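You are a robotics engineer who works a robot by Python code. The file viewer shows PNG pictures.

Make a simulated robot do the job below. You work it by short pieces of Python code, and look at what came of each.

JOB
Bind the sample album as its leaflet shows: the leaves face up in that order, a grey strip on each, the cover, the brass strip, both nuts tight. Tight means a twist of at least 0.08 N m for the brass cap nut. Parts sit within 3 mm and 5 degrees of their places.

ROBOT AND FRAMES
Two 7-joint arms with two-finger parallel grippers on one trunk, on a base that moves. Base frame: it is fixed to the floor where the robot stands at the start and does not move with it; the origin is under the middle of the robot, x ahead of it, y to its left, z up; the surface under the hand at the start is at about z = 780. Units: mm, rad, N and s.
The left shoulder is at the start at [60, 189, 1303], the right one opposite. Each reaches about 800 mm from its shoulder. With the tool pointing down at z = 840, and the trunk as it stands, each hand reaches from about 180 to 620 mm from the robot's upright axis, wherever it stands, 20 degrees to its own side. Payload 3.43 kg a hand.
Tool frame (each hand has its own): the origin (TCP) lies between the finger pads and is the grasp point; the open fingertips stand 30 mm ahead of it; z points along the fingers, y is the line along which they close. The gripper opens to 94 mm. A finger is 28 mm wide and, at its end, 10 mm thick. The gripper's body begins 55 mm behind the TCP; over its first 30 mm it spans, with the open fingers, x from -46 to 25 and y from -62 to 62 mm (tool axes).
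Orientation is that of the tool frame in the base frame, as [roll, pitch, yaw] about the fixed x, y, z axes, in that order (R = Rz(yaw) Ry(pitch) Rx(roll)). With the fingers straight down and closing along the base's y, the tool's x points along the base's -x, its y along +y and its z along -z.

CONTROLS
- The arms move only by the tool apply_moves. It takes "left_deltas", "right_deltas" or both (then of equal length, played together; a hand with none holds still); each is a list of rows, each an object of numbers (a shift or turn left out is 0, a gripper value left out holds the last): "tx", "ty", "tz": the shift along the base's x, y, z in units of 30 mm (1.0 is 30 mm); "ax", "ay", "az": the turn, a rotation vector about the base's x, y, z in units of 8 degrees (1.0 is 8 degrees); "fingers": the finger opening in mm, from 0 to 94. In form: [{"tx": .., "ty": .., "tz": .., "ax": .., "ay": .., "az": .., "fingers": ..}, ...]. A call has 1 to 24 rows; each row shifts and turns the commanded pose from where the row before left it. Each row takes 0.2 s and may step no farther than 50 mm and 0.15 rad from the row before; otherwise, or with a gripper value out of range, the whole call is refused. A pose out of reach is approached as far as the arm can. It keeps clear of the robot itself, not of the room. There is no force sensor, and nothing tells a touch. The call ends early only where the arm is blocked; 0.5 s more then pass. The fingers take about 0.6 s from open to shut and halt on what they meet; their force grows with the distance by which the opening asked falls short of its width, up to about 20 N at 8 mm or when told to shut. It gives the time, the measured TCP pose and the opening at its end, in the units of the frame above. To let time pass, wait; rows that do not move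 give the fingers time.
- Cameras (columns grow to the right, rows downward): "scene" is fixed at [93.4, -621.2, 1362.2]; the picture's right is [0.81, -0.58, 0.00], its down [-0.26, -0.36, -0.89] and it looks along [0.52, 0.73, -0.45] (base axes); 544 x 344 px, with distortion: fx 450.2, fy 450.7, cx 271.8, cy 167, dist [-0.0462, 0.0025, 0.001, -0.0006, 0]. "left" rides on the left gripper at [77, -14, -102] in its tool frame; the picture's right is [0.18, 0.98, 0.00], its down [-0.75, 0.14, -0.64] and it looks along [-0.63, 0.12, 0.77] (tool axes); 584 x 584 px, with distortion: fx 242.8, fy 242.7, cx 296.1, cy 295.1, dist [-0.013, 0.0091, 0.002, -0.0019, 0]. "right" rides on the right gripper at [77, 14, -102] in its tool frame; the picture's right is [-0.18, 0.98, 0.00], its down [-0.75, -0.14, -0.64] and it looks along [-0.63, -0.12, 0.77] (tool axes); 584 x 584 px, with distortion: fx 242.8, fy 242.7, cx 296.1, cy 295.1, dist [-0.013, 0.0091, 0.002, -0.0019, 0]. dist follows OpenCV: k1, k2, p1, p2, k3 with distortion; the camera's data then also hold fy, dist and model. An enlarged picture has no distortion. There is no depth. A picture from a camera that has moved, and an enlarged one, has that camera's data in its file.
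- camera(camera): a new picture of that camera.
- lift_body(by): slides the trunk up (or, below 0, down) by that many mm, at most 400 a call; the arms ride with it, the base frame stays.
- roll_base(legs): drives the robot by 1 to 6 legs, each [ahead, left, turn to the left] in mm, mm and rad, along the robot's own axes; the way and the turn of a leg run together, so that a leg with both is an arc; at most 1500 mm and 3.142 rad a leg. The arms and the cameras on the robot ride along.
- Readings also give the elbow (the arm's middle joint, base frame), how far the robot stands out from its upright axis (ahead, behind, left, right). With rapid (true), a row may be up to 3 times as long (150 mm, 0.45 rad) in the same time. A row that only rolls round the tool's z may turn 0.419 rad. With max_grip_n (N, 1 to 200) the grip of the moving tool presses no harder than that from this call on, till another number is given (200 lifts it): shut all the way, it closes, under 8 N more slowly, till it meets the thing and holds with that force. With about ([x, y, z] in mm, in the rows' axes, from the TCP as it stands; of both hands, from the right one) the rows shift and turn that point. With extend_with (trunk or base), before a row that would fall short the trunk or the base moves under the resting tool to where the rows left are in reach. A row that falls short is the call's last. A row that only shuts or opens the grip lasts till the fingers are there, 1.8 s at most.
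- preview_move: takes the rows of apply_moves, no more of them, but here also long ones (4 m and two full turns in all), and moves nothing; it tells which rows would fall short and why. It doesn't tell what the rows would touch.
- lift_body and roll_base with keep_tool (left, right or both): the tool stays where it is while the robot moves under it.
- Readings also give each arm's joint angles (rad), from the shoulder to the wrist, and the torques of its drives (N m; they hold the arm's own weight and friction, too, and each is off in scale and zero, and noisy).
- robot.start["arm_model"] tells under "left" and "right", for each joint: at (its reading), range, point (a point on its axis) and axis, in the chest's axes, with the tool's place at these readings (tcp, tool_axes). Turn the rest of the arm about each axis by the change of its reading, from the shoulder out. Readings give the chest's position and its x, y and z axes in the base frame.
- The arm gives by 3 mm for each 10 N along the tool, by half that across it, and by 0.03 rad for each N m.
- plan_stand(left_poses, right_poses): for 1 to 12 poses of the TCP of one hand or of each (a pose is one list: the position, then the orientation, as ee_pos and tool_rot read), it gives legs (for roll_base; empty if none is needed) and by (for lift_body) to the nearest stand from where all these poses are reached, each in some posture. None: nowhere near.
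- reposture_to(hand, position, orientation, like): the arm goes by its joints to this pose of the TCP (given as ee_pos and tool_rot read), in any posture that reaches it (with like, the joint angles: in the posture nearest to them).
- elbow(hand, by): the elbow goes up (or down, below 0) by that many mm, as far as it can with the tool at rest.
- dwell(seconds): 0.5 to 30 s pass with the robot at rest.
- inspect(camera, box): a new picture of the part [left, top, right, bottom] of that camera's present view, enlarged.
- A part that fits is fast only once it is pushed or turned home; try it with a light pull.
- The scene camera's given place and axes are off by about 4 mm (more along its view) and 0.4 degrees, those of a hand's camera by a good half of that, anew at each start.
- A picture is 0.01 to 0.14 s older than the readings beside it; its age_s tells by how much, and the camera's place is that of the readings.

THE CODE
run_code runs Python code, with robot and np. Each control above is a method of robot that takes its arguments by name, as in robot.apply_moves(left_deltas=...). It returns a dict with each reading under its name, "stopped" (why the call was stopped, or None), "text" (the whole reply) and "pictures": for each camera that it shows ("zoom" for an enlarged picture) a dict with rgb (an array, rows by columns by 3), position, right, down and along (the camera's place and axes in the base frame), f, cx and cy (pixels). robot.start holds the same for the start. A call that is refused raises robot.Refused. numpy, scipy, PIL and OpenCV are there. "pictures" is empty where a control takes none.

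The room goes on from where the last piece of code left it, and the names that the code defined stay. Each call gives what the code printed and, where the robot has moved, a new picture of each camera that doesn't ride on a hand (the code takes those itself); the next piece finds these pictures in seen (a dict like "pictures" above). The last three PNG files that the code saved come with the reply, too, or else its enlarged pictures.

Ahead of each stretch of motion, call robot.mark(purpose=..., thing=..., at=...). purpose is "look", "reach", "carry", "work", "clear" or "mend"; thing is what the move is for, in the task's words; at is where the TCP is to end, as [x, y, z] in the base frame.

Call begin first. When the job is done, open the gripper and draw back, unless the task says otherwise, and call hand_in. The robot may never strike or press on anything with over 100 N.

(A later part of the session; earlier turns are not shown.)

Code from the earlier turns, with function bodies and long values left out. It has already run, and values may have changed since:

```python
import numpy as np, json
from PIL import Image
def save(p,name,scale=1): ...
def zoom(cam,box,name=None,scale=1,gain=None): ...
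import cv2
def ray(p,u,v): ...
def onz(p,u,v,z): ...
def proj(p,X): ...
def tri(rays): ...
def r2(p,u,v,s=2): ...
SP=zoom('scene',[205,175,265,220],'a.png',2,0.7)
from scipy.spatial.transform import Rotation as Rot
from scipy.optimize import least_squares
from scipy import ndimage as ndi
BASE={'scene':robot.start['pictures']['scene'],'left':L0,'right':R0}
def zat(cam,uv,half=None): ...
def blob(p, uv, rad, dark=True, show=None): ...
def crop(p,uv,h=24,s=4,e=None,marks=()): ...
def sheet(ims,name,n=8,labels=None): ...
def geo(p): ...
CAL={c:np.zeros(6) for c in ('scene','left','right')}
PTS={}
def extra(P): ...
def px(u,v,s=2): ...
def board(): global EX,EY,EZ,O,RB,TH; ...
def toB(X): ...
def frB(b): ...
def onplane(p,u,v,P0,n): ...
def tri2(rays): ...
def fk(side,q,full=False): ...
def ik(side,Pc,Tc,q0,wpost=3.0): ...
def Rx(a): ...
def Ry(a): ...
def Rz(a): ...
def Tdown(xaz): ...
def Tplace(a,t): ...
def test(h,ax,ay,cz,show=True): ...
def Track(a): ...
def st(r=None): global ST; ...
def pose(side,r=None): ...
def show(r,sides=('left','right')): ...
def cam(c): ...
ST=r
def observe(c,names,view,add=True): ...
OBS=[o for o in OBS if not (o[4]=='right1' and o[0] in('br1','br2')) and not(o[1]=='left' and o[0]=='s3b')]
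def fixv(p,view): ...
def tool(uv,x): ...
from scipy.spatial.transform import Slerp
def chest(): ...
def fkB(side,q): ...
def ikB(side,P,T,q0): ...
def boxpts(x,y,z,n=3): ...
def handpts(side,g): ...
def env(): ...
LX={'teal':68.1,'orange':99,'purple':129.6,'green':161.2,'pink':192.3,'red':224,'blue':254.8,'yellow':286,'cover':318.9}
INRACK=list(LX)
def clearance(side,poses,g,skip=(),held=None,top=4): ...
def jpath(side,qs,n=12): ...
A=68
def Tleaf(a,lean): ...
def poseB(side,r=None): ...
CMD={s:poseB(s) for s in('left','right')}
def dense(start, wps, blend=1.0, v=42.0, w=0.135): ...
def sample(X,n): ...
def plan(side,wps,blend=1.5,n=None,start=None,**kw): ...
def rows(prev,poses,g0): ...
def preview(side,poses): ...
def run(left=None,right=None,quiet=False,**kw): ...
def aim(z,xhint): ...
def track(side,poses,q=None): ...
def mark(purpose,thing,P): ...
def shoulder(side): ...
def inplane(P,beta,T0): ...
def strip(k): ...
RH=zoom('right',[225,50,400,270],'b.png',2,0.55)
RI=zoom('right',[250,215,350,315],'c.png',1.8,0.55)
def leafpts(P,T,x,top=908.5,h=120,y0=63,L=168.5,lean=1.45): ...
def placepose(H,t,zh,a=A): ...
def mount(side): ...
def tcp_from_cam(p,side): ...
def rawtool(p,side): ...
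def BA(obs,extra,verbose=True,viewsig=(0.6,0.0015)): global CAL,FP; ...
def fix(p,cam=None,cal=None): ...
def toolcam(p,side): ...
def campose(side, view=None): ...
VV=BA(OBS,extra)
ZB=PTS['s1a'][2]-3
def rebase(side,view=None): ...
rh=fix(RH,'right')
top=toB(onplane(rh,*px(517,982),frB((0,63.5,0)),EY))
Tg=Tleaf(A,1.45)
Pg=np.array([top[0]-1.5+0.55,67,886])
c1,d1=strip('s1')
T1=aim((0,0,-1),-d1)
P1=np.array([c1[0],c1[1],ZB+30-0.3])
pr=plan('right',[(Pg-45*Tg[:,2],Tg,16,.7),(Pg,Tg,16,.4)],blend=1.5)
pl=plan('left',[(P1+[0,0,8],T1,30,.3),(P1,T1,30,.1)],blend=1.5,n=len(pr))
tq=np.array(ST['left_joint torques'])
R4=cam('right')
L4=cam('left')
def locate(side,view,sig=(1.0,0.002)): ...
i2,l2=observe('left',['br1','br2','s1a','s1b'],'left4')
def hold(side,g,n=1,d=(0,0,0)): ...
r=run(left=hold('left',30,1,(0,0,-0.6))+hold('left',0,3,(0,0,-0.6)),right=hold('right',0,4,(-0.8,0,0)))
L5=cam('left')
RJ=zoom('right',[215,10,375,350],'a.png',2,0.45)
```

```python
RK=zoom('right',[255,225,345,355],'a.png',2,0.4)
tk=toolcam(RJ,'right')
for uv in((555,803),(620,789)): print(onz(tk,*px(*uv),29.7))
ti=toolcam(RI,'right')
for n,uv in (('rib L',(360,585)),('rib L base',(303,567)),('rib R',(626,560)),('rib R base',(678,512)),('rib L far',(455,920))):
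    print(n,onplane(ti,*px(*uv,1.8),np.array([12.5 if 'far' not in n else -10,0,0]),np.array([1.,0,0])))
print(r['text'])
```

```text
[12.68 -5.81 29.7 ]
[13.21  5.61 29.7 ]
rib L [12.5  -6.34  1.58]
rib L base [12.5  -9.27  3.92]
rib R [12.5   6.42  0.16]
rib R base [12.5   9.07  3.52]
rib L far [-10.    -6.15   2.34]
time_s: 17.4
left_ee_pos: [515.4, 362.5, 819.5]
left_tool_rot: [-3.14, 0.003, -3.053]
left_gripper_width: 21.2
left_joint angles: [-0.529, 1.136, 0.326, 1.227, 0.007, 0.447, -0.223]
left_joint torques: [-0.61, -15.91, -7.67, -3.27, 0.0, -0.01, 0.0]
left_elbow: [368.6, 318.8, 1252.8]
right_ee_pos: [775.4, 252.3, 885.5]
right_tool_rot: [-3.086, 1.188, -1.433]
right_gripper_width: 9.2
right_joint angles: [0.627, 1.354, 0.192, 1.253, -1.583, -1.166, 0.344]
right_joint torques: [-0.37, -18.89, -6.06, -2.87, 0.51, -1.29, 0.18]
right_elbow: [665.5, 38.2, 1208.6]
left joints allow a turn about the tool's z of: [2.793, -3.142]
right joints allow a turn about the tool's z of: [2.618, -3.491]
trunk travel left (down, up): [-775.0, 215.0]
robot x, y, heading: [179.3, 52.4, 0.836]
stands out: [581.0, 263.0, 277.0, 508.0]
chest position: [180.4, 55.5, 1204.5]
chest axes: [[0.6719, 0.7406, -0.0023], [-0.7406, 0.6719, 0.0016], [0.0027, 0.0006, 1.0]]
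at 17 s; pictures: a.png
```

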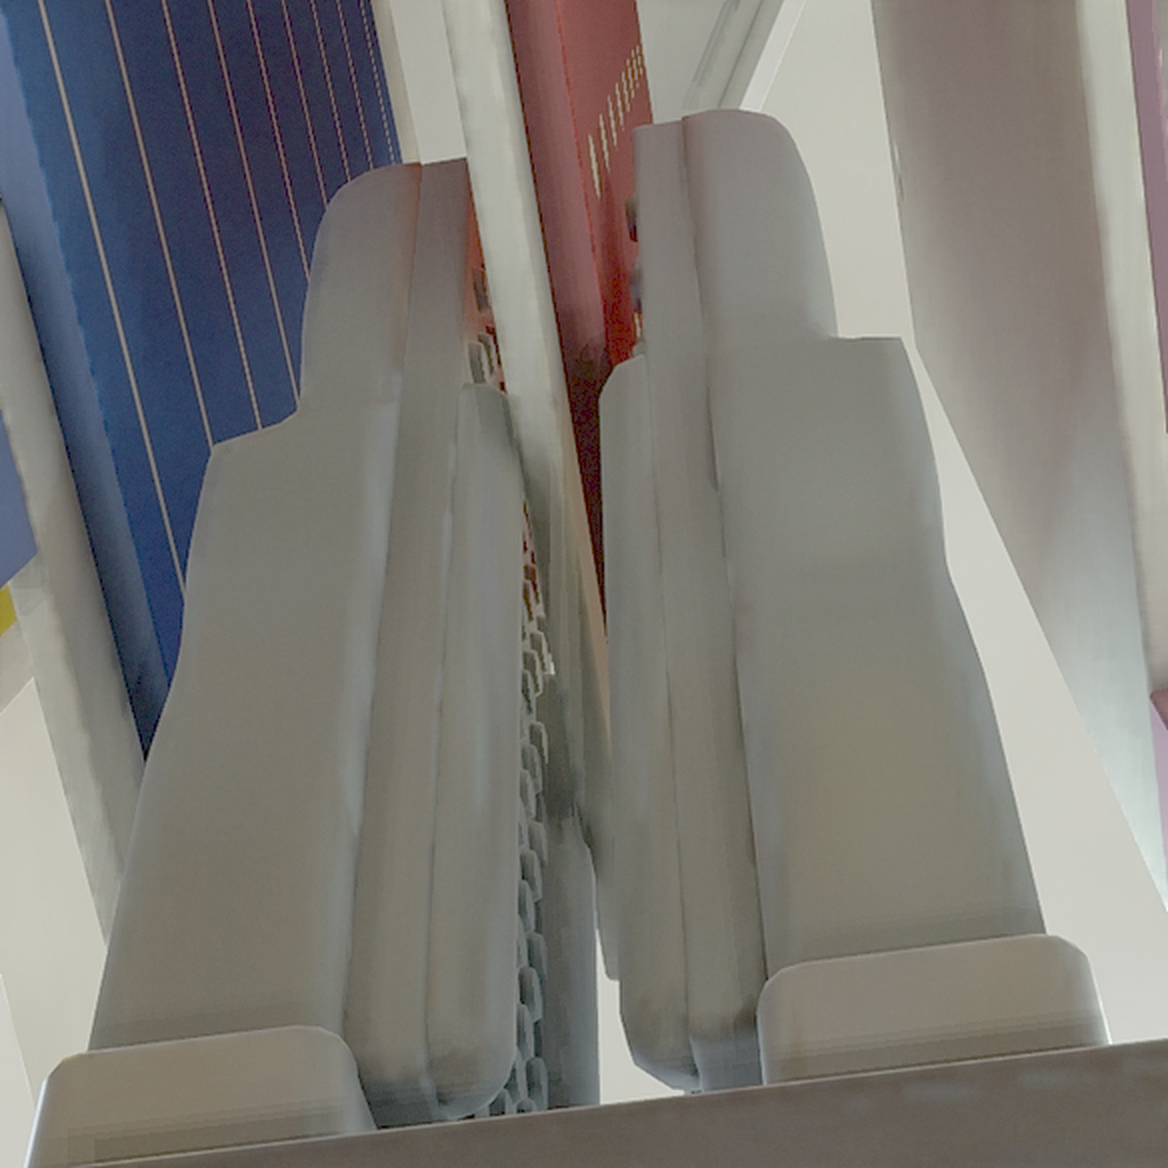

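```python
def blob(p,uv,rad,dark=True,frac=0.72):
    g=p['rgb'].astype(float).mean(2); g=ndi.gaussian_filter(g,0.7)
    c=np.array(uv,float); e=None
    for it in range(4):
        ang=np.linspace(0,2*np.pi,64,endpoint=False); rs=np.arange(0,rad*1.9,0.25)
        xs=c[0]+np.outer(np.cos(ang),rs); ys=c[1]+np.outer(np.sin(ang),rs)
        pr=ndi.map_coordinates(g,[ys,xs],order=1,mode='nearest')
        out=np.median(pr[:,(rs>rad*1.2)&(rs<rad*1.6)]); inn=np.percentile(pr[:,rs<rad*0.8],25)
        th=inn+frac*(out-inn); pts=[]
        for i in range(len(ang)):
            k=np.where((pr[i]<th)&(rs<rad*1.45))[0]
            if len(k)==0: continue
            k=k[-1]
            if k+1>=len(rs) or rs[k+1]>=rad*1.45: continue
            t=(th-pr[i,k])/(pr[i,k+1]-pr[i,k]+1e-9); r_=rs[k]+0.25*np.clip(t,0,1)
            pts.append(c+r_*np.array([np.cos(ang[i]),np.sin(ang[i])]))
        pts=np.array(pts,np.float32)
        if len(pts)<8: return c,None
        e=cv2.fitEllipse(pts); c=np.array(e[0])
    return c,e
i2,l2=observe('left',['br1','br2'],'left5'); locate('left','left5')
for k in('br1','br2'): print([o[3]-proj(o[2],PTS[k]) for o in OBS if o[0]==k and o[4] in('left4','left5')],L5['position']-L4['position'])
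Pg=np.array([CMD['right'][0][0]+0.15,89,880]); 
mark('mend','red leaf',Pg)
pr=hold('right',16,1)+plan('right',[(Pg,Tg,16,.25)],blend=1,start=(*CMD['right'],16)); pr+=[(Pg,Tg,0)]
r=run(right=pr)
R6=cam('right'); RK=zoom('right',[215,10,375,350],'a.png',2,0.45)
```

```text
left5 n 2 cost 0.6 TCP [-24.61 201.84 818.8 ] corr [ 0.78 -0.28  0.56] [-0.    0.01  0.04] vs cmd [-0.86 -0.06  1.69] [-0.14 -0.04 -0.04]
[array([-18.87, -11.13]), array([-17.72, -11.92])] [-0.5  0.7  0.7]
[array([-13.29,  -3.64]), array([-12.31,  -2.52])] [-0.5  0.7  0.7]
right t 19.4 P [222.28  90.45 880.1 ] err [0.45 1.45 0.1 ] rot [-0.35  0.13  0.1 ] grip 9.1 q [ 0.58  1.37  0.19  1.23 -1.54 -1.14  0.35]
at 19 s; pictures: scene, a.png
```

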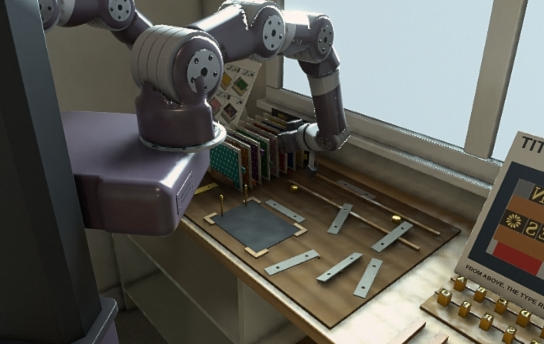

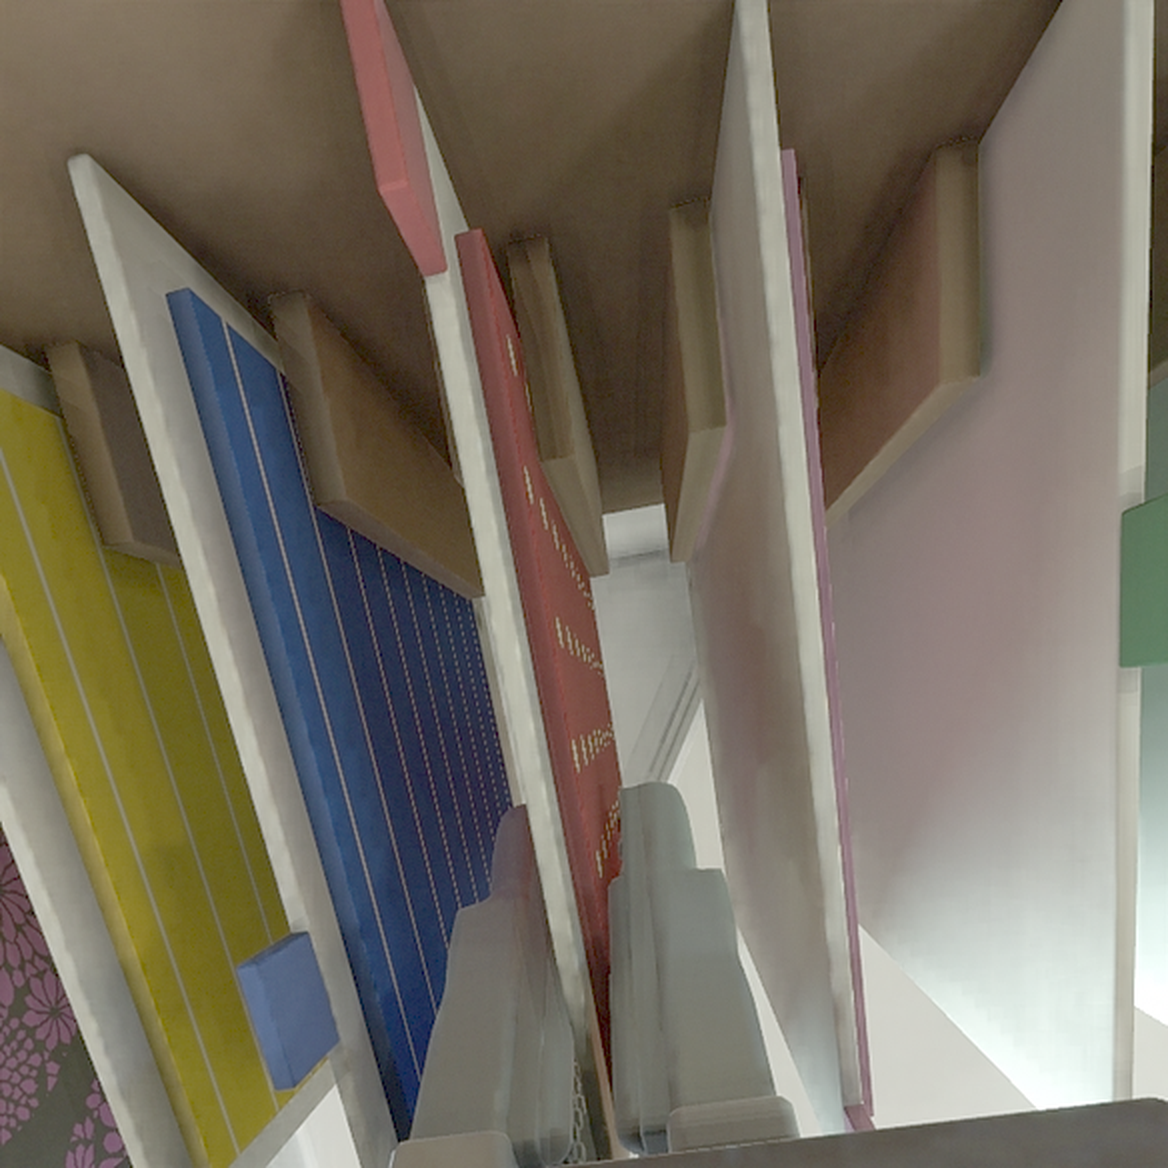

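```python
def leafgeo(P,T,top=908,h=120,y0=63.5,L=168.5,yh=219.8,face=0.25):
    # leaf points and hole centres (on the card's face) in the tool frame; the tool's mid-plane is taken as the leaf's
    def tp(y,z,off):
        v=(np.array([P[0],y,z])-P)@T; v[1]=off; return v
    pts=np.array([tp(y,z,o) for y in np.linspace(y0,y0+L,9) for z in np.linspace(top-h,top,7) for o in(-2.8,2.8)])
    return pts,np.array([tp(yh,top-h/2-35,-face),tp(yh,top-h/2+35,-face)])
def carrypath(Pg,Tg,Ph,Th,zout=945):
    Pout=np.array([Pg[0],Pg[1]-192,zout])
    Tm=Slerp([0,1],Rot.from_matrix([Tg,Th]))(0.55).as_matrix()
    Pm=(Ph+Pout)/2; Pm[2]=max(zout,Ph[2]+45); Pm[1]=min(Pout[1],Ph[1])-2
    return [(Pg+[0,-8,26],Tg,None,.45),(Pout,Tg,None,.9),(Pm,Tm),(Ph+[0,0,14],Th),(Ph,Th,None,.4)]
Pa=(poseB('right')[0]+campose('right')[0])/2; print(Pa)
CMD['right']=(Pa,CMD['right'][1])
held,HOLES=leafgeo(Pa,Tg); print(HOLES)
ZP=PTS['p1'][2]
Ph,Th=placepose(HOLES,12,ZP+11)
pr=plan('right',carrypath(Pa,Tg,Ph,Th),blend=1.5)
Plv=np.array([-20,130,900.]); Tl=Tdown(180)
pl=plan('left',[(CMD['left'][0]+[0,0,30],CMD['left'][1],None,.3),(Plv,Tl,None,.4)],blend=2,n=len(pr))
INRACK.remove('red'); ZB=788.0; STACK=793
print(len(pr),len(pl),Ph,preview('right',pr),preview('left',pl))
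print(clearance('right',[p[:2] for p in pr[1:]],9,held=held,top=8)); print(clearance('left',[p[:2] for p in pl],21))
```

```text
[221.91  90.59 879.49]
[[ 13.23  -0.25 144.7 ]
 [-51.66  -0.25 118.48]]
21 21 [  31.48 -126.33  885.98] every row is in reach every row is in reach
[(('finger', 'pink'), np.float64(5.9), 0), (('held', 'post2'), np.float64(9.4), 19), (('held', 'post1'), np.float64(9.4), 19), (('finger', 'blue'), np.float64(10.0), 0), (('tip', 'pink'), np.float64(10.9), 0), (('tip', 'blue'), np.float64(14.8), 0), (('held', 'pink'), np.float64(14.8), 6), (('held', 'board'), np.float64(21.0), 0)]
[(('tip', 'board'), np.float64(-0.2), 0), (('finger', 'board'), np.float64(29.8), 0), (('body', 'teal'), np.float64(42.8), 0), (('wrist', 'teal'), np.float64(48.5), 0)]
at 19 s; pictures: scene
```

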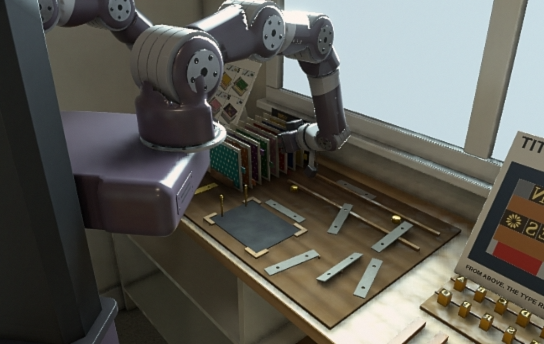

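```python
mark('carry','red leaf',Ph)
r=run(left=pl,right=pr)
L6=cam('left'); R6=cam('right'); save(L6,'a.png',1.6); save(R6,'b.png',1.6)
SJ=zoom('scene',[195,150,285,207],'c.png',2,0.7)
```

```text
left t 24.2 P [-21.15 130.48 902.  ] err [-1.15  0.48  2.  ] rot [-0.09 -0.17  0.04] grip 21.2 q [-0.68  0.9   0.33  1.39  0.01  0.52 -0.07]
right t 24.2 P [  30.28 -127.63  885.  ] err [-1.19 -1.3  -0.98] rot [-0.04 -0.14 -0.03] grip 9.0 q [ 1.15  1.35  0.26  1.52 -2.37 -1.38  1.65]
at 24 s; pictures: scene, a.png, b.png, c.png
```

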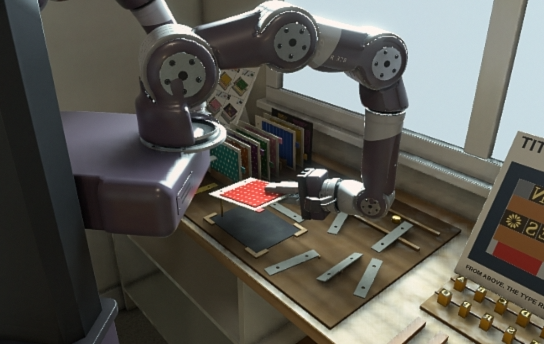

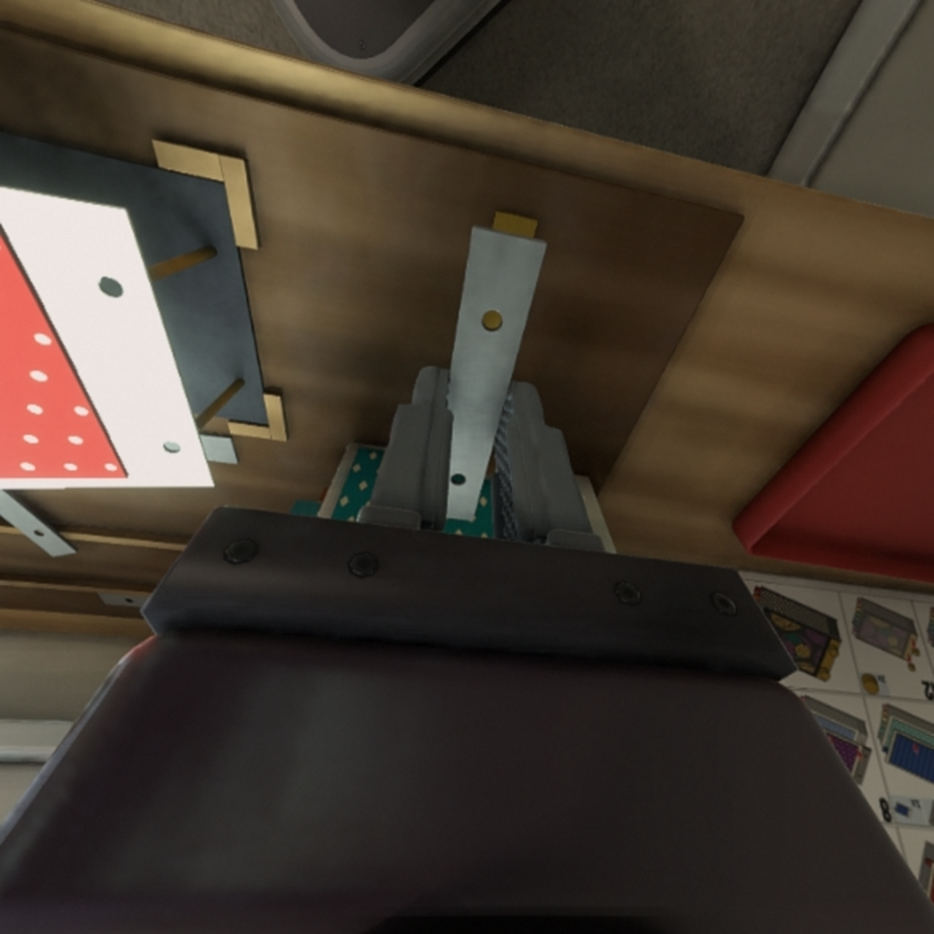

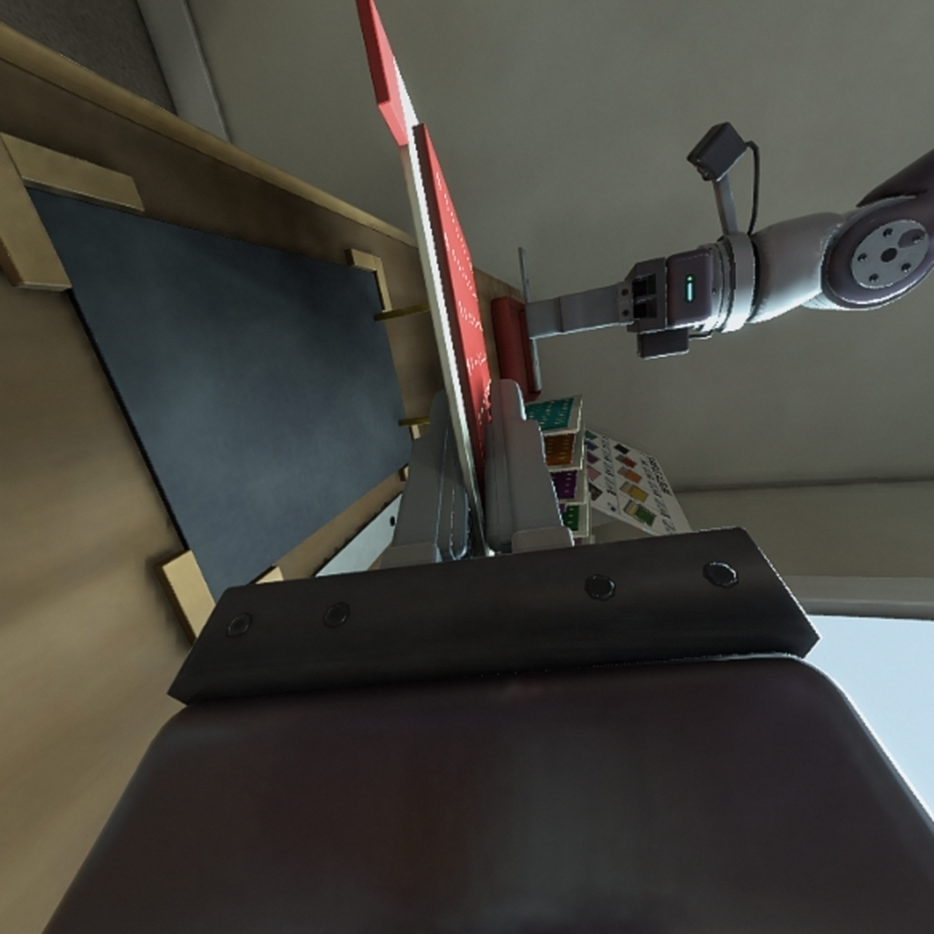

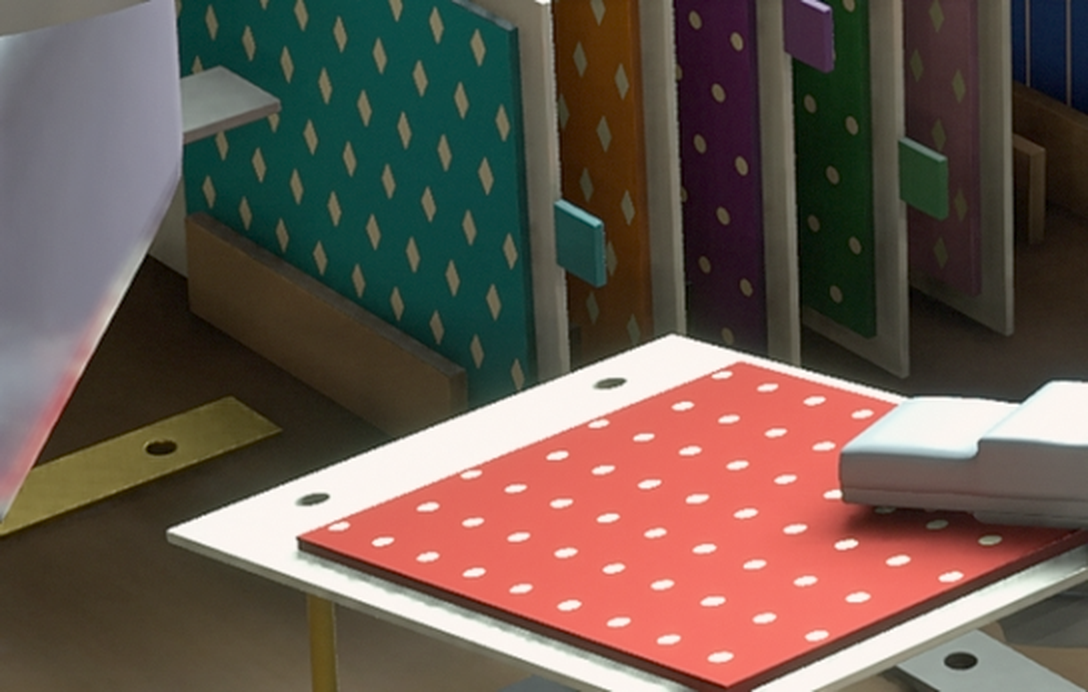

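```python
def postB(k): return np.array([(-1,1)[k]*np.linalg.norm(PTS['p2']-PTS['p1'])/2,0,0])
def postoff(p,q,k,z0,z1,rng=3.0):
    # sideways offset (mm, along n) at which the post's shaft is seen in picture p (geometry q)
    X0=frB(postB(k)); v=X0-q['position']; v[2]=0; v/=np.linalg.norm(v); n=np.array([-v[1],v[0],0])
    s=np.arange(-rng-4,rng+4.001,0.05); zs=np.linspace(z0,z1,25)
    X=X0+s[None,:,None]*n+zs[:,None,None]*EZ; uv=proj(q,X)
    im=np.stack([ndi.map_coordinates(np.sqrt(p['rgb'][...,c].astype(float)),[uv[...,1],uv[...,0]],order=1,mode='nearest') for c in range(3)],-1)
    g=ndi.gaussian_filter1d(im,3,axis=1,order=1); g=np.sqrt(np.linalg.norm(g,axis=2)).mean(0)
    best=max(((np.interp(o-r_,s,g)+np.interp(o+r_,s,g),o,r_) for o in np.arange(-rng,rng,0.02) for r_ in np.arange(2.3,2.75,0.05)))
    o=best[1]; vis=(np.clip(im/ max(im.max(),1),0,1)**1.4*255).astype(np.uint8); vis=cv2.resize(vis,(280,140),interpolation=cv2.INTER_LINEAR)
    for e in(o-best[2],o+best[2]): x=int((e-s[0])/(s[-1]-s[0])*280); vis[:12,x]=(255,0,0); vis[-12:,x]=(255,0,0)
    return o,n,best[2],vis
def getpost(c,k,z0,z1):
    b=fix(BASE[c],c); p=zat(c,proj(b,frB(postB(k)+[0,0,(z0+z1)/2]))); return postoff(p,fix(p),k,z0,z1)
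def gethole(c,Xb,rad=3.3,frac=0.72,guess=None):
    X=frB(Xb); b=fix(BASE[c],c); p=zat(c,proj(b,X)); q=fix(p); uv=proj(q,X); rp=rad*p['f']/((X-q['position'])@q['along'])
    ang=np.linspace(0,6.283,24); E=proj(q,X+rad*np.stack([np.cos(ang),np.sin(ang),0*ang],1))-uv; rp=np.linalg.norm(E,axis=1).max()
    # coarse search: darkest disc nearby
    g=p['rgb'].astype(float).mean(2); best=None; sr=int(rp*1.6)
    for dx in range(-sr,sr+1,max(1,sr//12)):
        for dy in range(-sr,sr+1,max(1,sr//12)):
            c_=uv+[dx,dy]; f=lambda s_:ndi.map_coordinates(g,(c_+E*s_).T[::-1],order=1,mode='nearest')
            sc=np.percentile(f(1.35),30)-np.mean(np.r_[f(.7),f(.35)])
            if best is None or sc>best[0]: best=(sc,c_)
    c0=best[1]
    # rectify so that the hole is round, then fit
    M=np.linalg.lstsq(np.stack([np.cos(ang),np.sin(ang)],1),E,rcond=None)[0].T/30
    Aw=np.c_[M,c0-M@np.array([70,70])]; im=cv2.warpAffine(p['rgb'],Aw,(140,140),flags=cv2.INTER_CUBIC|cv2.WARP_INVERSE_MAP,borderMode=cv2.BORDER_REPLICATE)
    cc,e=blob({'rgb':im},(70,70),30,frac=frac)
    if e is not None: cv2.ellipse(im,e,(255,0,0),1)
    uvf=Aw@np.r_[cc,1]; return ray(q,*uvf),im,(p,uvf)
POSTS={}
for k in(0,1):
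    o,n,r_,vis=postoff(SP,fix(SP,'scene'),k,815,842); POSTS['scene',k]=(o,n); print('scene',k,o,r_)
def seeposts(c,z0,z1):
    ims=[]
    for k in(0,1):
        o,n,r_,vis=getpost(c,k,z0,z1); POSTS[c,k]=(o,n); ims.append(vis); print(c,'post',k,round(o,2),round(r_,2))
    return ims
def holesoff(Hb,cams=('scene','left')):
    out=[];ims=[]
    for k in(0,1):
        rr=[]
        for c in cams:
            (o,d),im,_=gethole(c,Hb[k]); ims.append(im); po,n=POSTS[c,k]; rr.append((o-po*n,d))
        A_=[];b_=[]
        for o,d in rr:
            n=np.array([-d[1],d[0]]); n/=np.linalg.norm(n); A_.append(n); b_.append(n@o[:2])
        xy=np.linalg.lstsq(np.array(A_),np.array(b_),rcond=None)[0]
        zs=[o[2]+d[2]*((xy-o[:2])@d[:2])/(d[:2]@d[:2]) for o,d in rr]
        X=toB(np.r_[xy,np.mean(zs)]); out.append(X); print('hole',k,X,'off',X[:2]-postB(k)[:2],'z',np.round(zs,1))
    out=np.array(out); d=out[1]-out[0]; print('spacing %.2f yaw %.2f'%(np.linalg.norm(d),np.degrees(np.arctan2(d[1],d[0]))))
    return out,ims
pv=seeposts('left',797,825)
Hm,ims=holesoff(CMD['right'][0]+HOLES@CMD['right'][1].T)
Image.fromarray(np.hstack(pv+ims)).save('a.png')
```

```text
scene 0 2.6645352591003757e-15 2.3
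scene 1 -0.15999999999999748 2.5999999999999988
left post 0 -0.34 2.4
left post 1 -0.5 2.4
hole 0 [-35.52  -0.07 858.37] off [-0.58 -0.07] z [858.  858.7]
hole 1 [ 34.18  -0.47 858.51] off [-0.77 -0.47] z [858.5 858.6]
spacing 69.70 yaw -0.33
at 24 s; pictures: a.png
```

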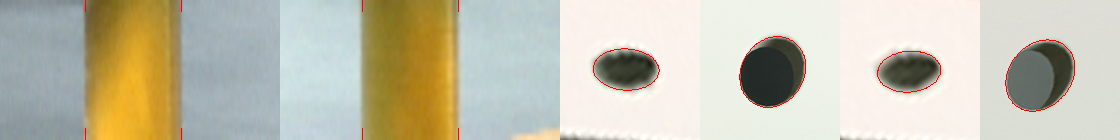

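```python
def corrected(side,Hm,z,roll=True):
    # pose that puts the measured holes on the posts at height z
    P,T=CMD[side]; m=Hm.mean(0); d=Hm[1]-Hm[0]
    Rc=Rz(-np.degrees(np.arctan2(d[1],d[0])))
    return np.array([0,0,z])+Rc@(P-m),Rc@T
Pa,Ta=corrected('right',Hm,ZP+4); Pb,_=corrected('right',Hm,ZP-9)
pr=plan('right',[(Pa,Ta,None,.12),(Pb,Ta,None,.1)],blend=1); print(len(pr))
mark('carry','red leaf',Pb); r=run(right=pr)
def look(name='a.png'):
    cam('left'); b=fix(BASE['left'],'left'); u=proj(b,frB((0,0,835)))
    p=zat('left',u,85); p2=zoom('scene',[195,168,285,225])
    im=np.hstack([p['rgb'],cv2.resize(p2['rgb'],(918,584),interpolation=cv2.INTER_CUBIC)])
    Image.fromarray((255*(im/255.)**0.8).astype(np.uint8)).save(name)
look()
```

```text
6
right t 25.7 P [  32.34 -127.11  866.6 ] err [-0.54 -1.23  0.19] rot [-0.14 -0.05  0.16] grip 9.0 q [ 1.15  1.42  0.25  1.45 -2.37 -1.39  1.66]
at 26 s; pictures: scene, a.png
```

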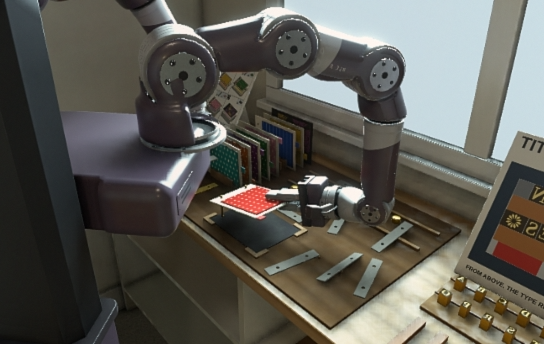

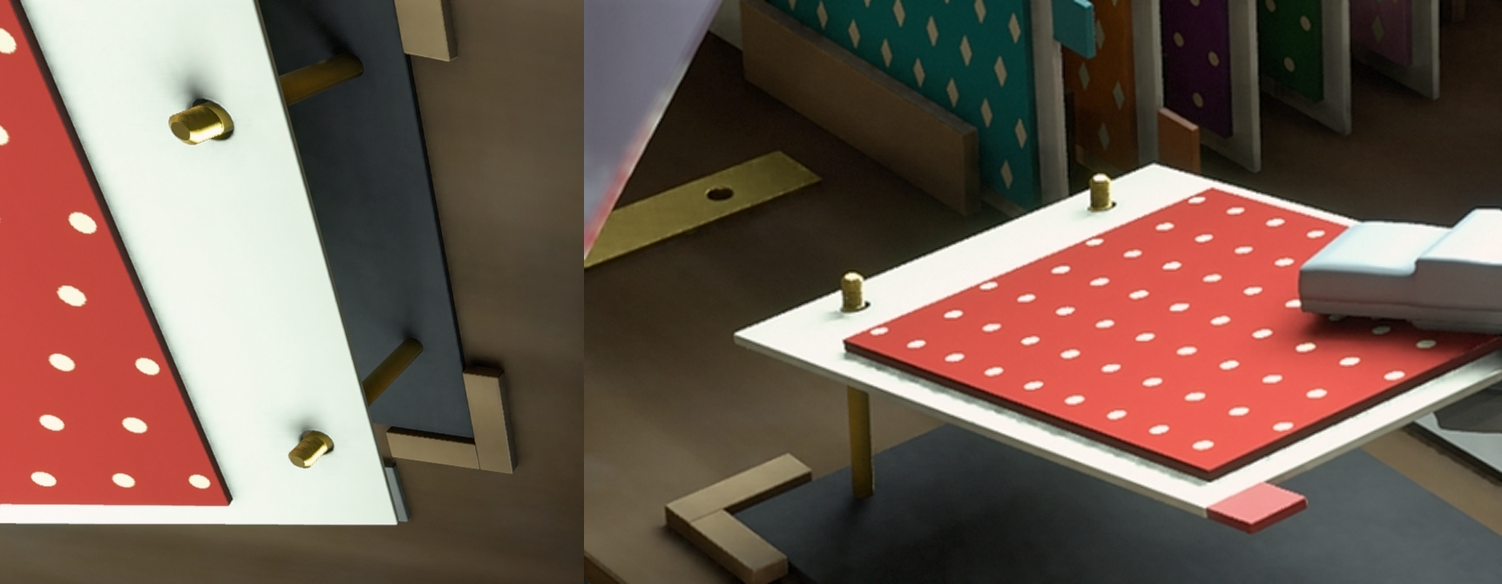

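```python
def releasepath(P,T,g,back=82):
    # P,T: lowest pose
    return [(P+[0,-back,1],T,g,.55)]
Pc,Tc=CMD['right']; Plow=Pc+[-0.4,0,817-(ZP-9)]
p1=plan('right',[(Plow,Tc,None,.2)],blend=1)
p2=[(Plow,Tc,g) for g in(18,32,48,62)]
Tw=Tleaf(A,1.45); Pw=np.array([LX['orange']-1.5,-125,935])
p3=plan('right',[(Plow+[0,-84,1],Tc,62,.55),(Plow+[12,-92,55],Slerp([0,1],Rot.from_matrix([Tc,Tw]))(0.12).as_matrix(),50),(Pw,Tw,16)],blend=1.5,start=(Plow,Tc,62))
al=p1+p2+p3; print(len(al),preview('right',al))
print(clearance('right',[p[:2] for p in al],[p[2] for p in al],top=8))
```

```text
26 every row is in reach
[(('tip', 'stack'), np.float64(4.6), 7), (('finger', 'stack'), np.float64(5.3), 7), (('tip', 'board'), np.float64(9.6), 7), (('finger', 'board'), np.float64(10.3), 7), (('body', 's4'), np.float64(11.0), 11), (('body', 'stack'), np.float64(12.4), 3), (('body', 's6'), np.float64(13.3), 4), (('body', 'board'), np.float64(15.5), 3)]
at 26 s; pictures: scene
```

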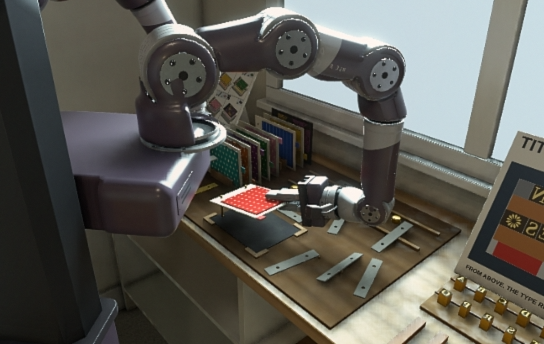

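```python
mark('carry','red leaf',Plow); r=run(right=p1+p2); look()
R7=cam('right'); save(R7,'b.png',1.4)
```

```text
right t 27.8 P [  32.26 -126.8   845.5 ] err [-0.22 -0.93  0.96] rot [-0.07  0.22  0.31] grip 62.6 q [ 1.15  1.5   0.23  1.38 -2.38 -1.4   1.67]
at 28 s; pictures: scene, a.png, b.png
```

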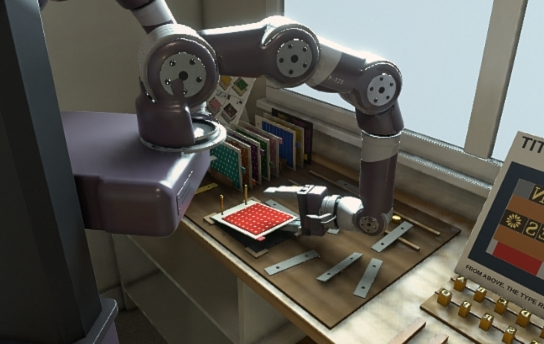

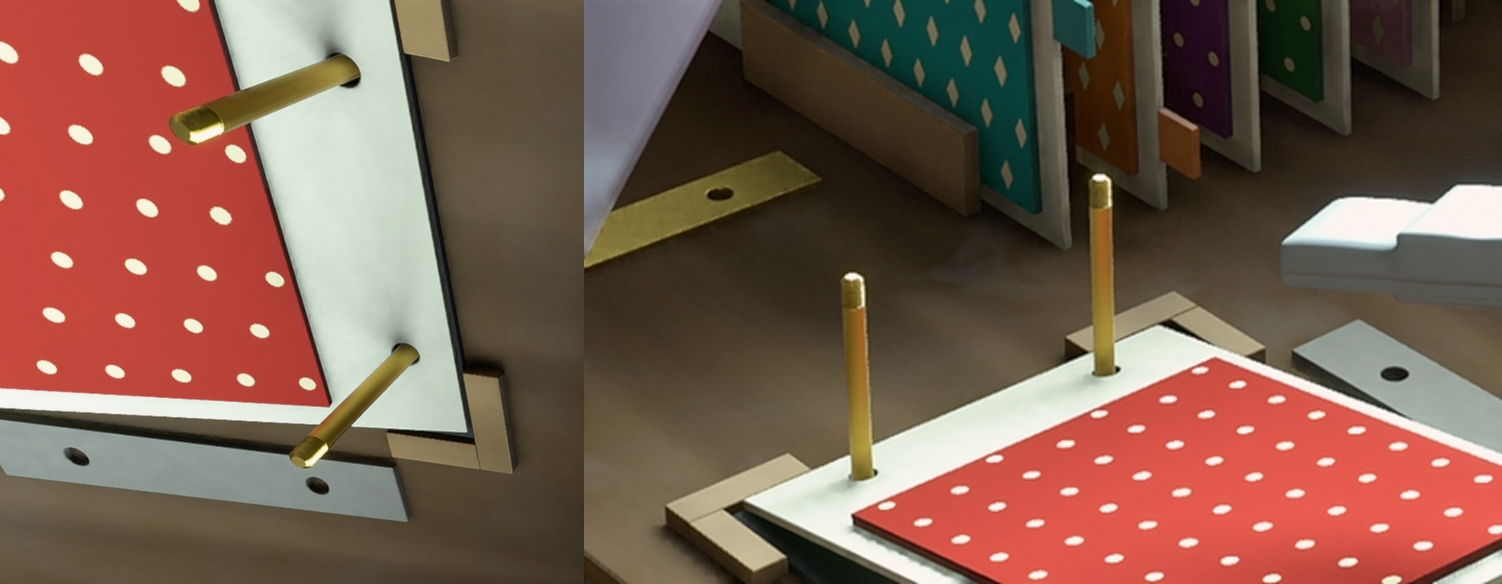

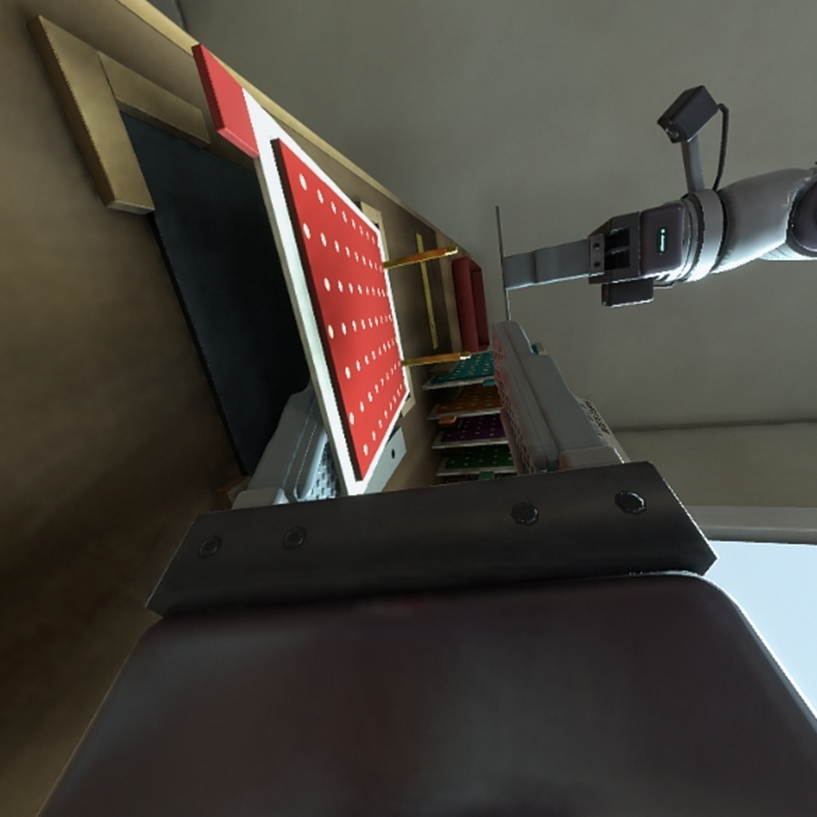

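```python
def tipcrop(c,k,mm=7,N=420,view=None):
    X=PTS['p%d'%(k+1)]; b=fix(BASE[c],c); p=zat(c,proj(b,X)); q=fixv(p,view) if view else fix(p); uv=proj(q,X)
    s=N/(2*mm)/(p['f']/((X-q['position'])@q['along']))
    im=cv2.warpAffine(p['rgb'],np.array([[s,0,N/2-uv[0]*s],[0,s,N/2-uv[1]*s]]),(N,N),flags=cv2.INTER_CUBIC)
    im=(255*(im/255.)**0.8).astype(np.uint8)
    ang=np.linspace(0,6.283,16,endpoint=False)
    for r_,dz in((1.5,0),(2.5,-1.5)):
        for u in proj(q,X+np.stack([r_*np.cos(ang),r_*np.sin(ang),dz+0*ang],1)):
            cv2.circle(im,tuple(np.round((u-uv)*s+N/2).astype(int).tolist()),1,(255,0,0),-1)
    return im,(p,uv,s,N)
TC=[tipcrop(c,k) for c in('left','right','scene') for k in(0,1)]
sheet([t[0] for t in TC],'a.png',2)
```

```text
at 28 s; pictures: a.png
```

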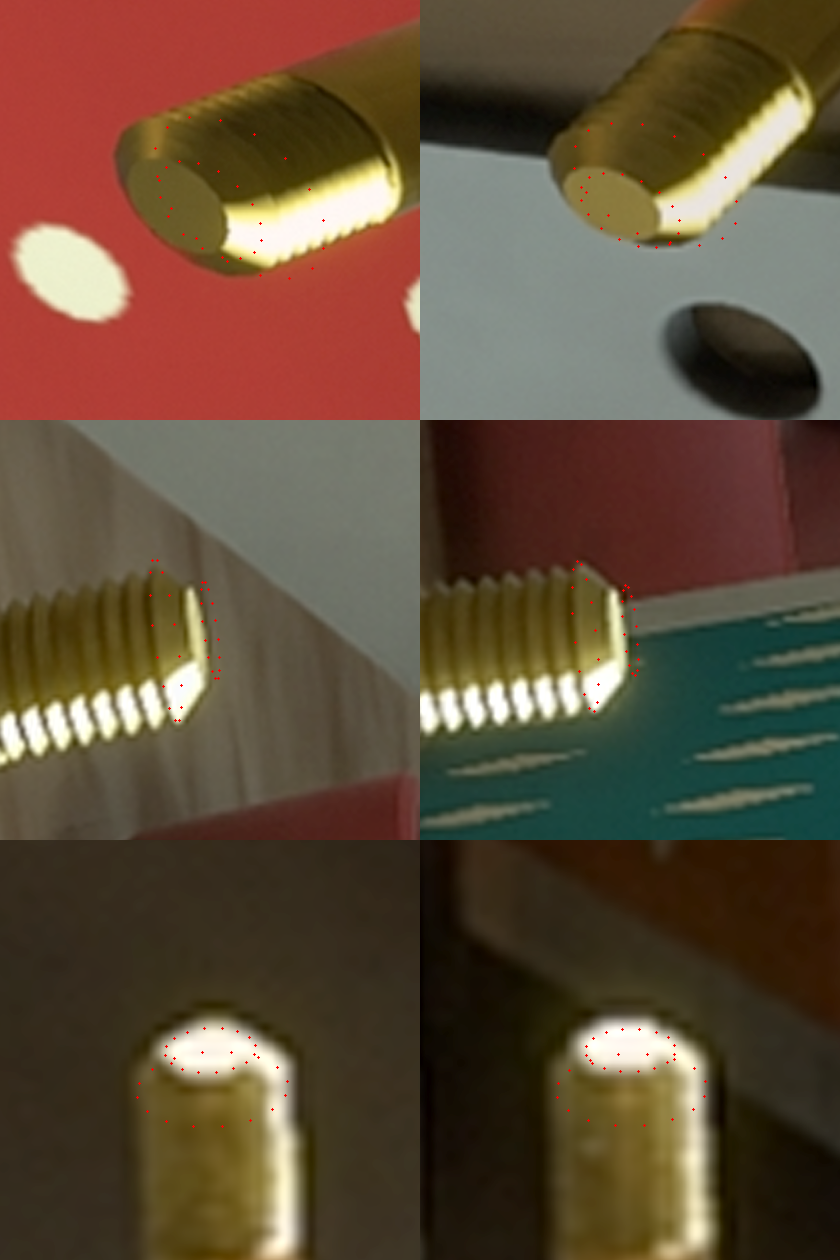

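```python
def addtip(tc,c,k,uv,view):
    p,u0,s,N=tc[1]; OBS.append(['p%d'%(k+1),c,geo(p),u0+(np.array(uv)-N/2)/s,view])
OBS=[o for o in OBS if not(o[0][0]=='p') and o[4] not in('left5',)]
for tc,(c,k,uv,view) in zip(TC,[('left',0,(178,206),'left6'),('left',1,(192,201),'left6'),('right',0,(197,213),'right7'),('right',1,(197,215),'right7'),('scene',0,(208,209),'scene0'),('scene',1,(208,207),'scene0')]): addtip(tc,c,k,uv,view)
i1,l1=observe('left',['s2a','s2b'],'left6')
VV=BA(OBS,extra); 
Pw_old={s:(frB(CMD[s][0]),RB@CMD[s][1]) for s in CMD}; board()
for s in CMD: CMD[s]=(toB(Pw_old[s][0]),RB.T@Pw_old[s][1])
ZP=PTS['p1'][2]; print(O,np.degrees(TH),PTS['s1a'][2]-3,np.linalg.norm(PTS['p1']-PTS['p2']))
for k in(0,1):
    o,n,r_,vis=postoff(SP,fix(SP,'scene'),k,815,842); POSTS['scene',k]=(o,n); print('scene',k,o,r_)
print(campose('left','left6')[0],CMD['left'][0],campose('right','right7')[0],CMD['right'][0])
def inhand(side,z=27.0,guess=None):
    # holes of the held strip in the tool frame
    out=[];ims=[]; t=toolcam(BASE[side],side)
    for x in((35,-35) if guess is None else guess):
        X=np.array([x,0,z]); p=zat(side,proj(t,X)); q=toolcam(p,side); uv=proj(q,X)
        ang=np.linspace(0,6.283,24); E=proj(q,X+3.3*np.stack([np.cos(ang),np.sin(ang),0*ang],1))-uv
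        M=np.linalg.lstsq(np.stack([np.cos(ang),np.sin(ang)],1),E,rcond=None)[0].T/30
        Aw=np.c_[M,uv-M@np.array([70,70])]; im=cv2.warpAffine(p['rgb'],Aw,(140,140),flags=cv2.INTER_CUBIC|cv2.WARP_INVERSE_MAP)
        g=im.astype(float); ring=np.median(np.array([g[int(70+52*np.sin(a)),int(70+52*np.cos(a))] for a in ang]),0)
        D=np.linalg.norm(g-ring,axis=2); D=np.minimum(D,max(np.percentile(D[50:90,50:90],50)*0.5,8))
        c0=np.array(ndi.center_of_mass((D*(np.hypot(*np.mgrid[-70:70,-70:70])<52))**2))[::-1]
        cc,e=blob({'rgb':np.repeat((255-D*4)[...,None],3,2)},c0,30,frac=0.5)
        im=(255*(im/255.)**0.7).astype(np.uint8)
        if e is not None: cv2.ellipse(im,e,(255,0,0),1)
        ims.append(im); out.append(ray(q,*(Aw@np.r_[cc,1])))
    def at(zz): return np.array([o+d*(zz-o[2])/d[2] for o,d in out])
    H=at(z); sp=np.linalg.norm(H[0]-H[1]); D0=np.linalg.norm(PTS['p1']-PTS['p2']); z2=out[0][0][2]+(z-out[0][0][2])*D0/sp
    print('in hand',H.ravel(),'spacing %.2f z by spacing %.2f'%(sp,z2)); return at(z2),ims
HS,ims=inhand('left'); sheet(ims+[cv2.resize(i,(140,140)) for i in i1],'a.png')
```

```text
fing right [ 0.07 -0.12]
  fing right [-0.14 -0.08]
  fing left [-0.2   0.02]
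  fing left [ 0.09 -0.06]
  fing left [0.08 0.07]
  fing right [0.15 0.23]
  fing right [-0.08 -0.03]
cost 18.15679679373341 286 finger [13.2   0.97] woff [-0.45  0.18 -0.14] [-0.02  0.04  0.16]
scene [ 3.68 -0.12  2.21] [ 0.03  0.31 -0.12]
left [-0.02  0.89  1.42] [-0.    0.02  0.09]
right [-2.54 -2.73  1.58] [-0.03 -0.05  0.08]
p1 [-34.79  -0.32 847.7 ] [1.19 0.95 1.01]
p2 [ 35.08  -0.03 847.67] [1.21 0.95 1.  ]
s1a [-58.64 201.86 790.85] [1.18 0.97 1.05]
s8a [301.83 -83.15 790.84] [1.4  1.04 1.05]
left0 [-0.14  0.34  0.23] [-0.01  0.04 -0.01]
left1 [-0.68 -0.22  0.17] [ 0.04 -0.03  0.03]
left2 [-0.04 -0.1  -0.37] [ 0.   -0.01 -0.01]
left3 [-0.04 -0.35 -0.  ] [ 0.    0.   -0.01]
left4 [ 0.56 -0.06  0.18] [-0.    0.    0.03]
left6 [ 0.39  0.34 -0.22] [-0.03  0.01 -0.  ]
right0 [-0.1  -0.23 -0.03] [ 0.03 -0.01 -0.05]
right1 [0.44 0.15 0.08] [-0.05 -0.01  0.06]
right2 [-0.74  0.03 -0.12] [ 0.01  0.01 -0.02]
right7 [ 0.06 -0.06  0.16] [ 0.  0. -0.]
[558.29 164.32 847.68] 5.271490359661362 787.8507789033522 69.87029213368423
scene 0 0.06000000000000272 2.3
scene 1 -0.2999999999999976 2.5999999999999988
[-18.91 130.65 900.33] [-19.62 130.25 900.  ] [  31.67 -125.87  845.23] [  31.82 -125.83  844.54]
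in hand [ 34.12  -0.17  27.   -35.68  -0.18  27.  ] spacing 69.80 z by spacing 27.13
at 28 s; pictures: a.png
```

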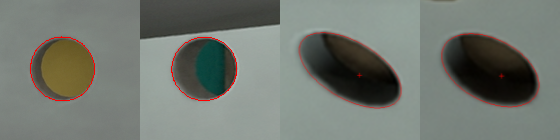

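```python
for k in(0,1): POSTS['scene',k]=(0.0,POSTS['scene',k][1])
def strippose(H,y,zbot,th=3.0,flip=False):
    # tool pose with the held strip's holes over the posts (offset y), underside at zbot
    T=Tdown(0 if flip else 180); d=T@(H[1]-H[0]); d=d*np.sign(d[0]); T=Rz(-np.degrees(np.arctan2(d[1],d[0])))@T
    return np.array([0,y,zbot+th])-T@H.mean(0),T
rebase('left','left6')
Ps,Ts=strippose(HS,22,ZP+5); print(Ps)
Plow,Tc=CMD['right']
Pw=np.array([LX['orange']-1.5,-125,935])
p3=plan('right',[(Plow+[0,-84,1],Tc,62,.55),(Plow+[12,-92,55],Slerp([0,1],Rot.from_matrix([Tc,Tw]))(0.12).as_matrix(),50),(Pw,Tw,16)],blend=1.5)
pl=hold('left',0,5)+plan('left',[(Ps,Ts,None,.35)],blend=2,n=len(p3)-5)
print(len(p3),len(pl),preview('right',p3),preview('left',pl))
mark('clear','red leaf',Pw); r=run(left=pl,right=p3)
L8=cam('left'); R8=cam('right'); save(L8,'b.png',1.5); save(R8,'c.png',1.5)
TC=[tipcrop('left',k) for k in(0,1)]; sheet([t[0] for t in TC],'a.png',2)
```

```text
[ -0.86  22.16 882.83]
18 18 every row is in reach every row is in reach
left t 31.9 P [ -2.89  24.05 885.2 ] err [-2.03  1.89  2.37] rot [-0.09 -0.17 -0.21] grip 21.2 q [-0.92  1.    0.33  1.23  0.01  0.58  0.16]
right t 31.9 P [  97.86 -124.84  935.7 ] err [0.36 0.16 0.7 ] rot [-0.   -0.02  0.07] grip 16.8 q [ 1.17  1.02  0.37  1.71 -2.   -1.2   0.  ]
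at 32 s; pictures: scene, b.png, c.png, a.png
```

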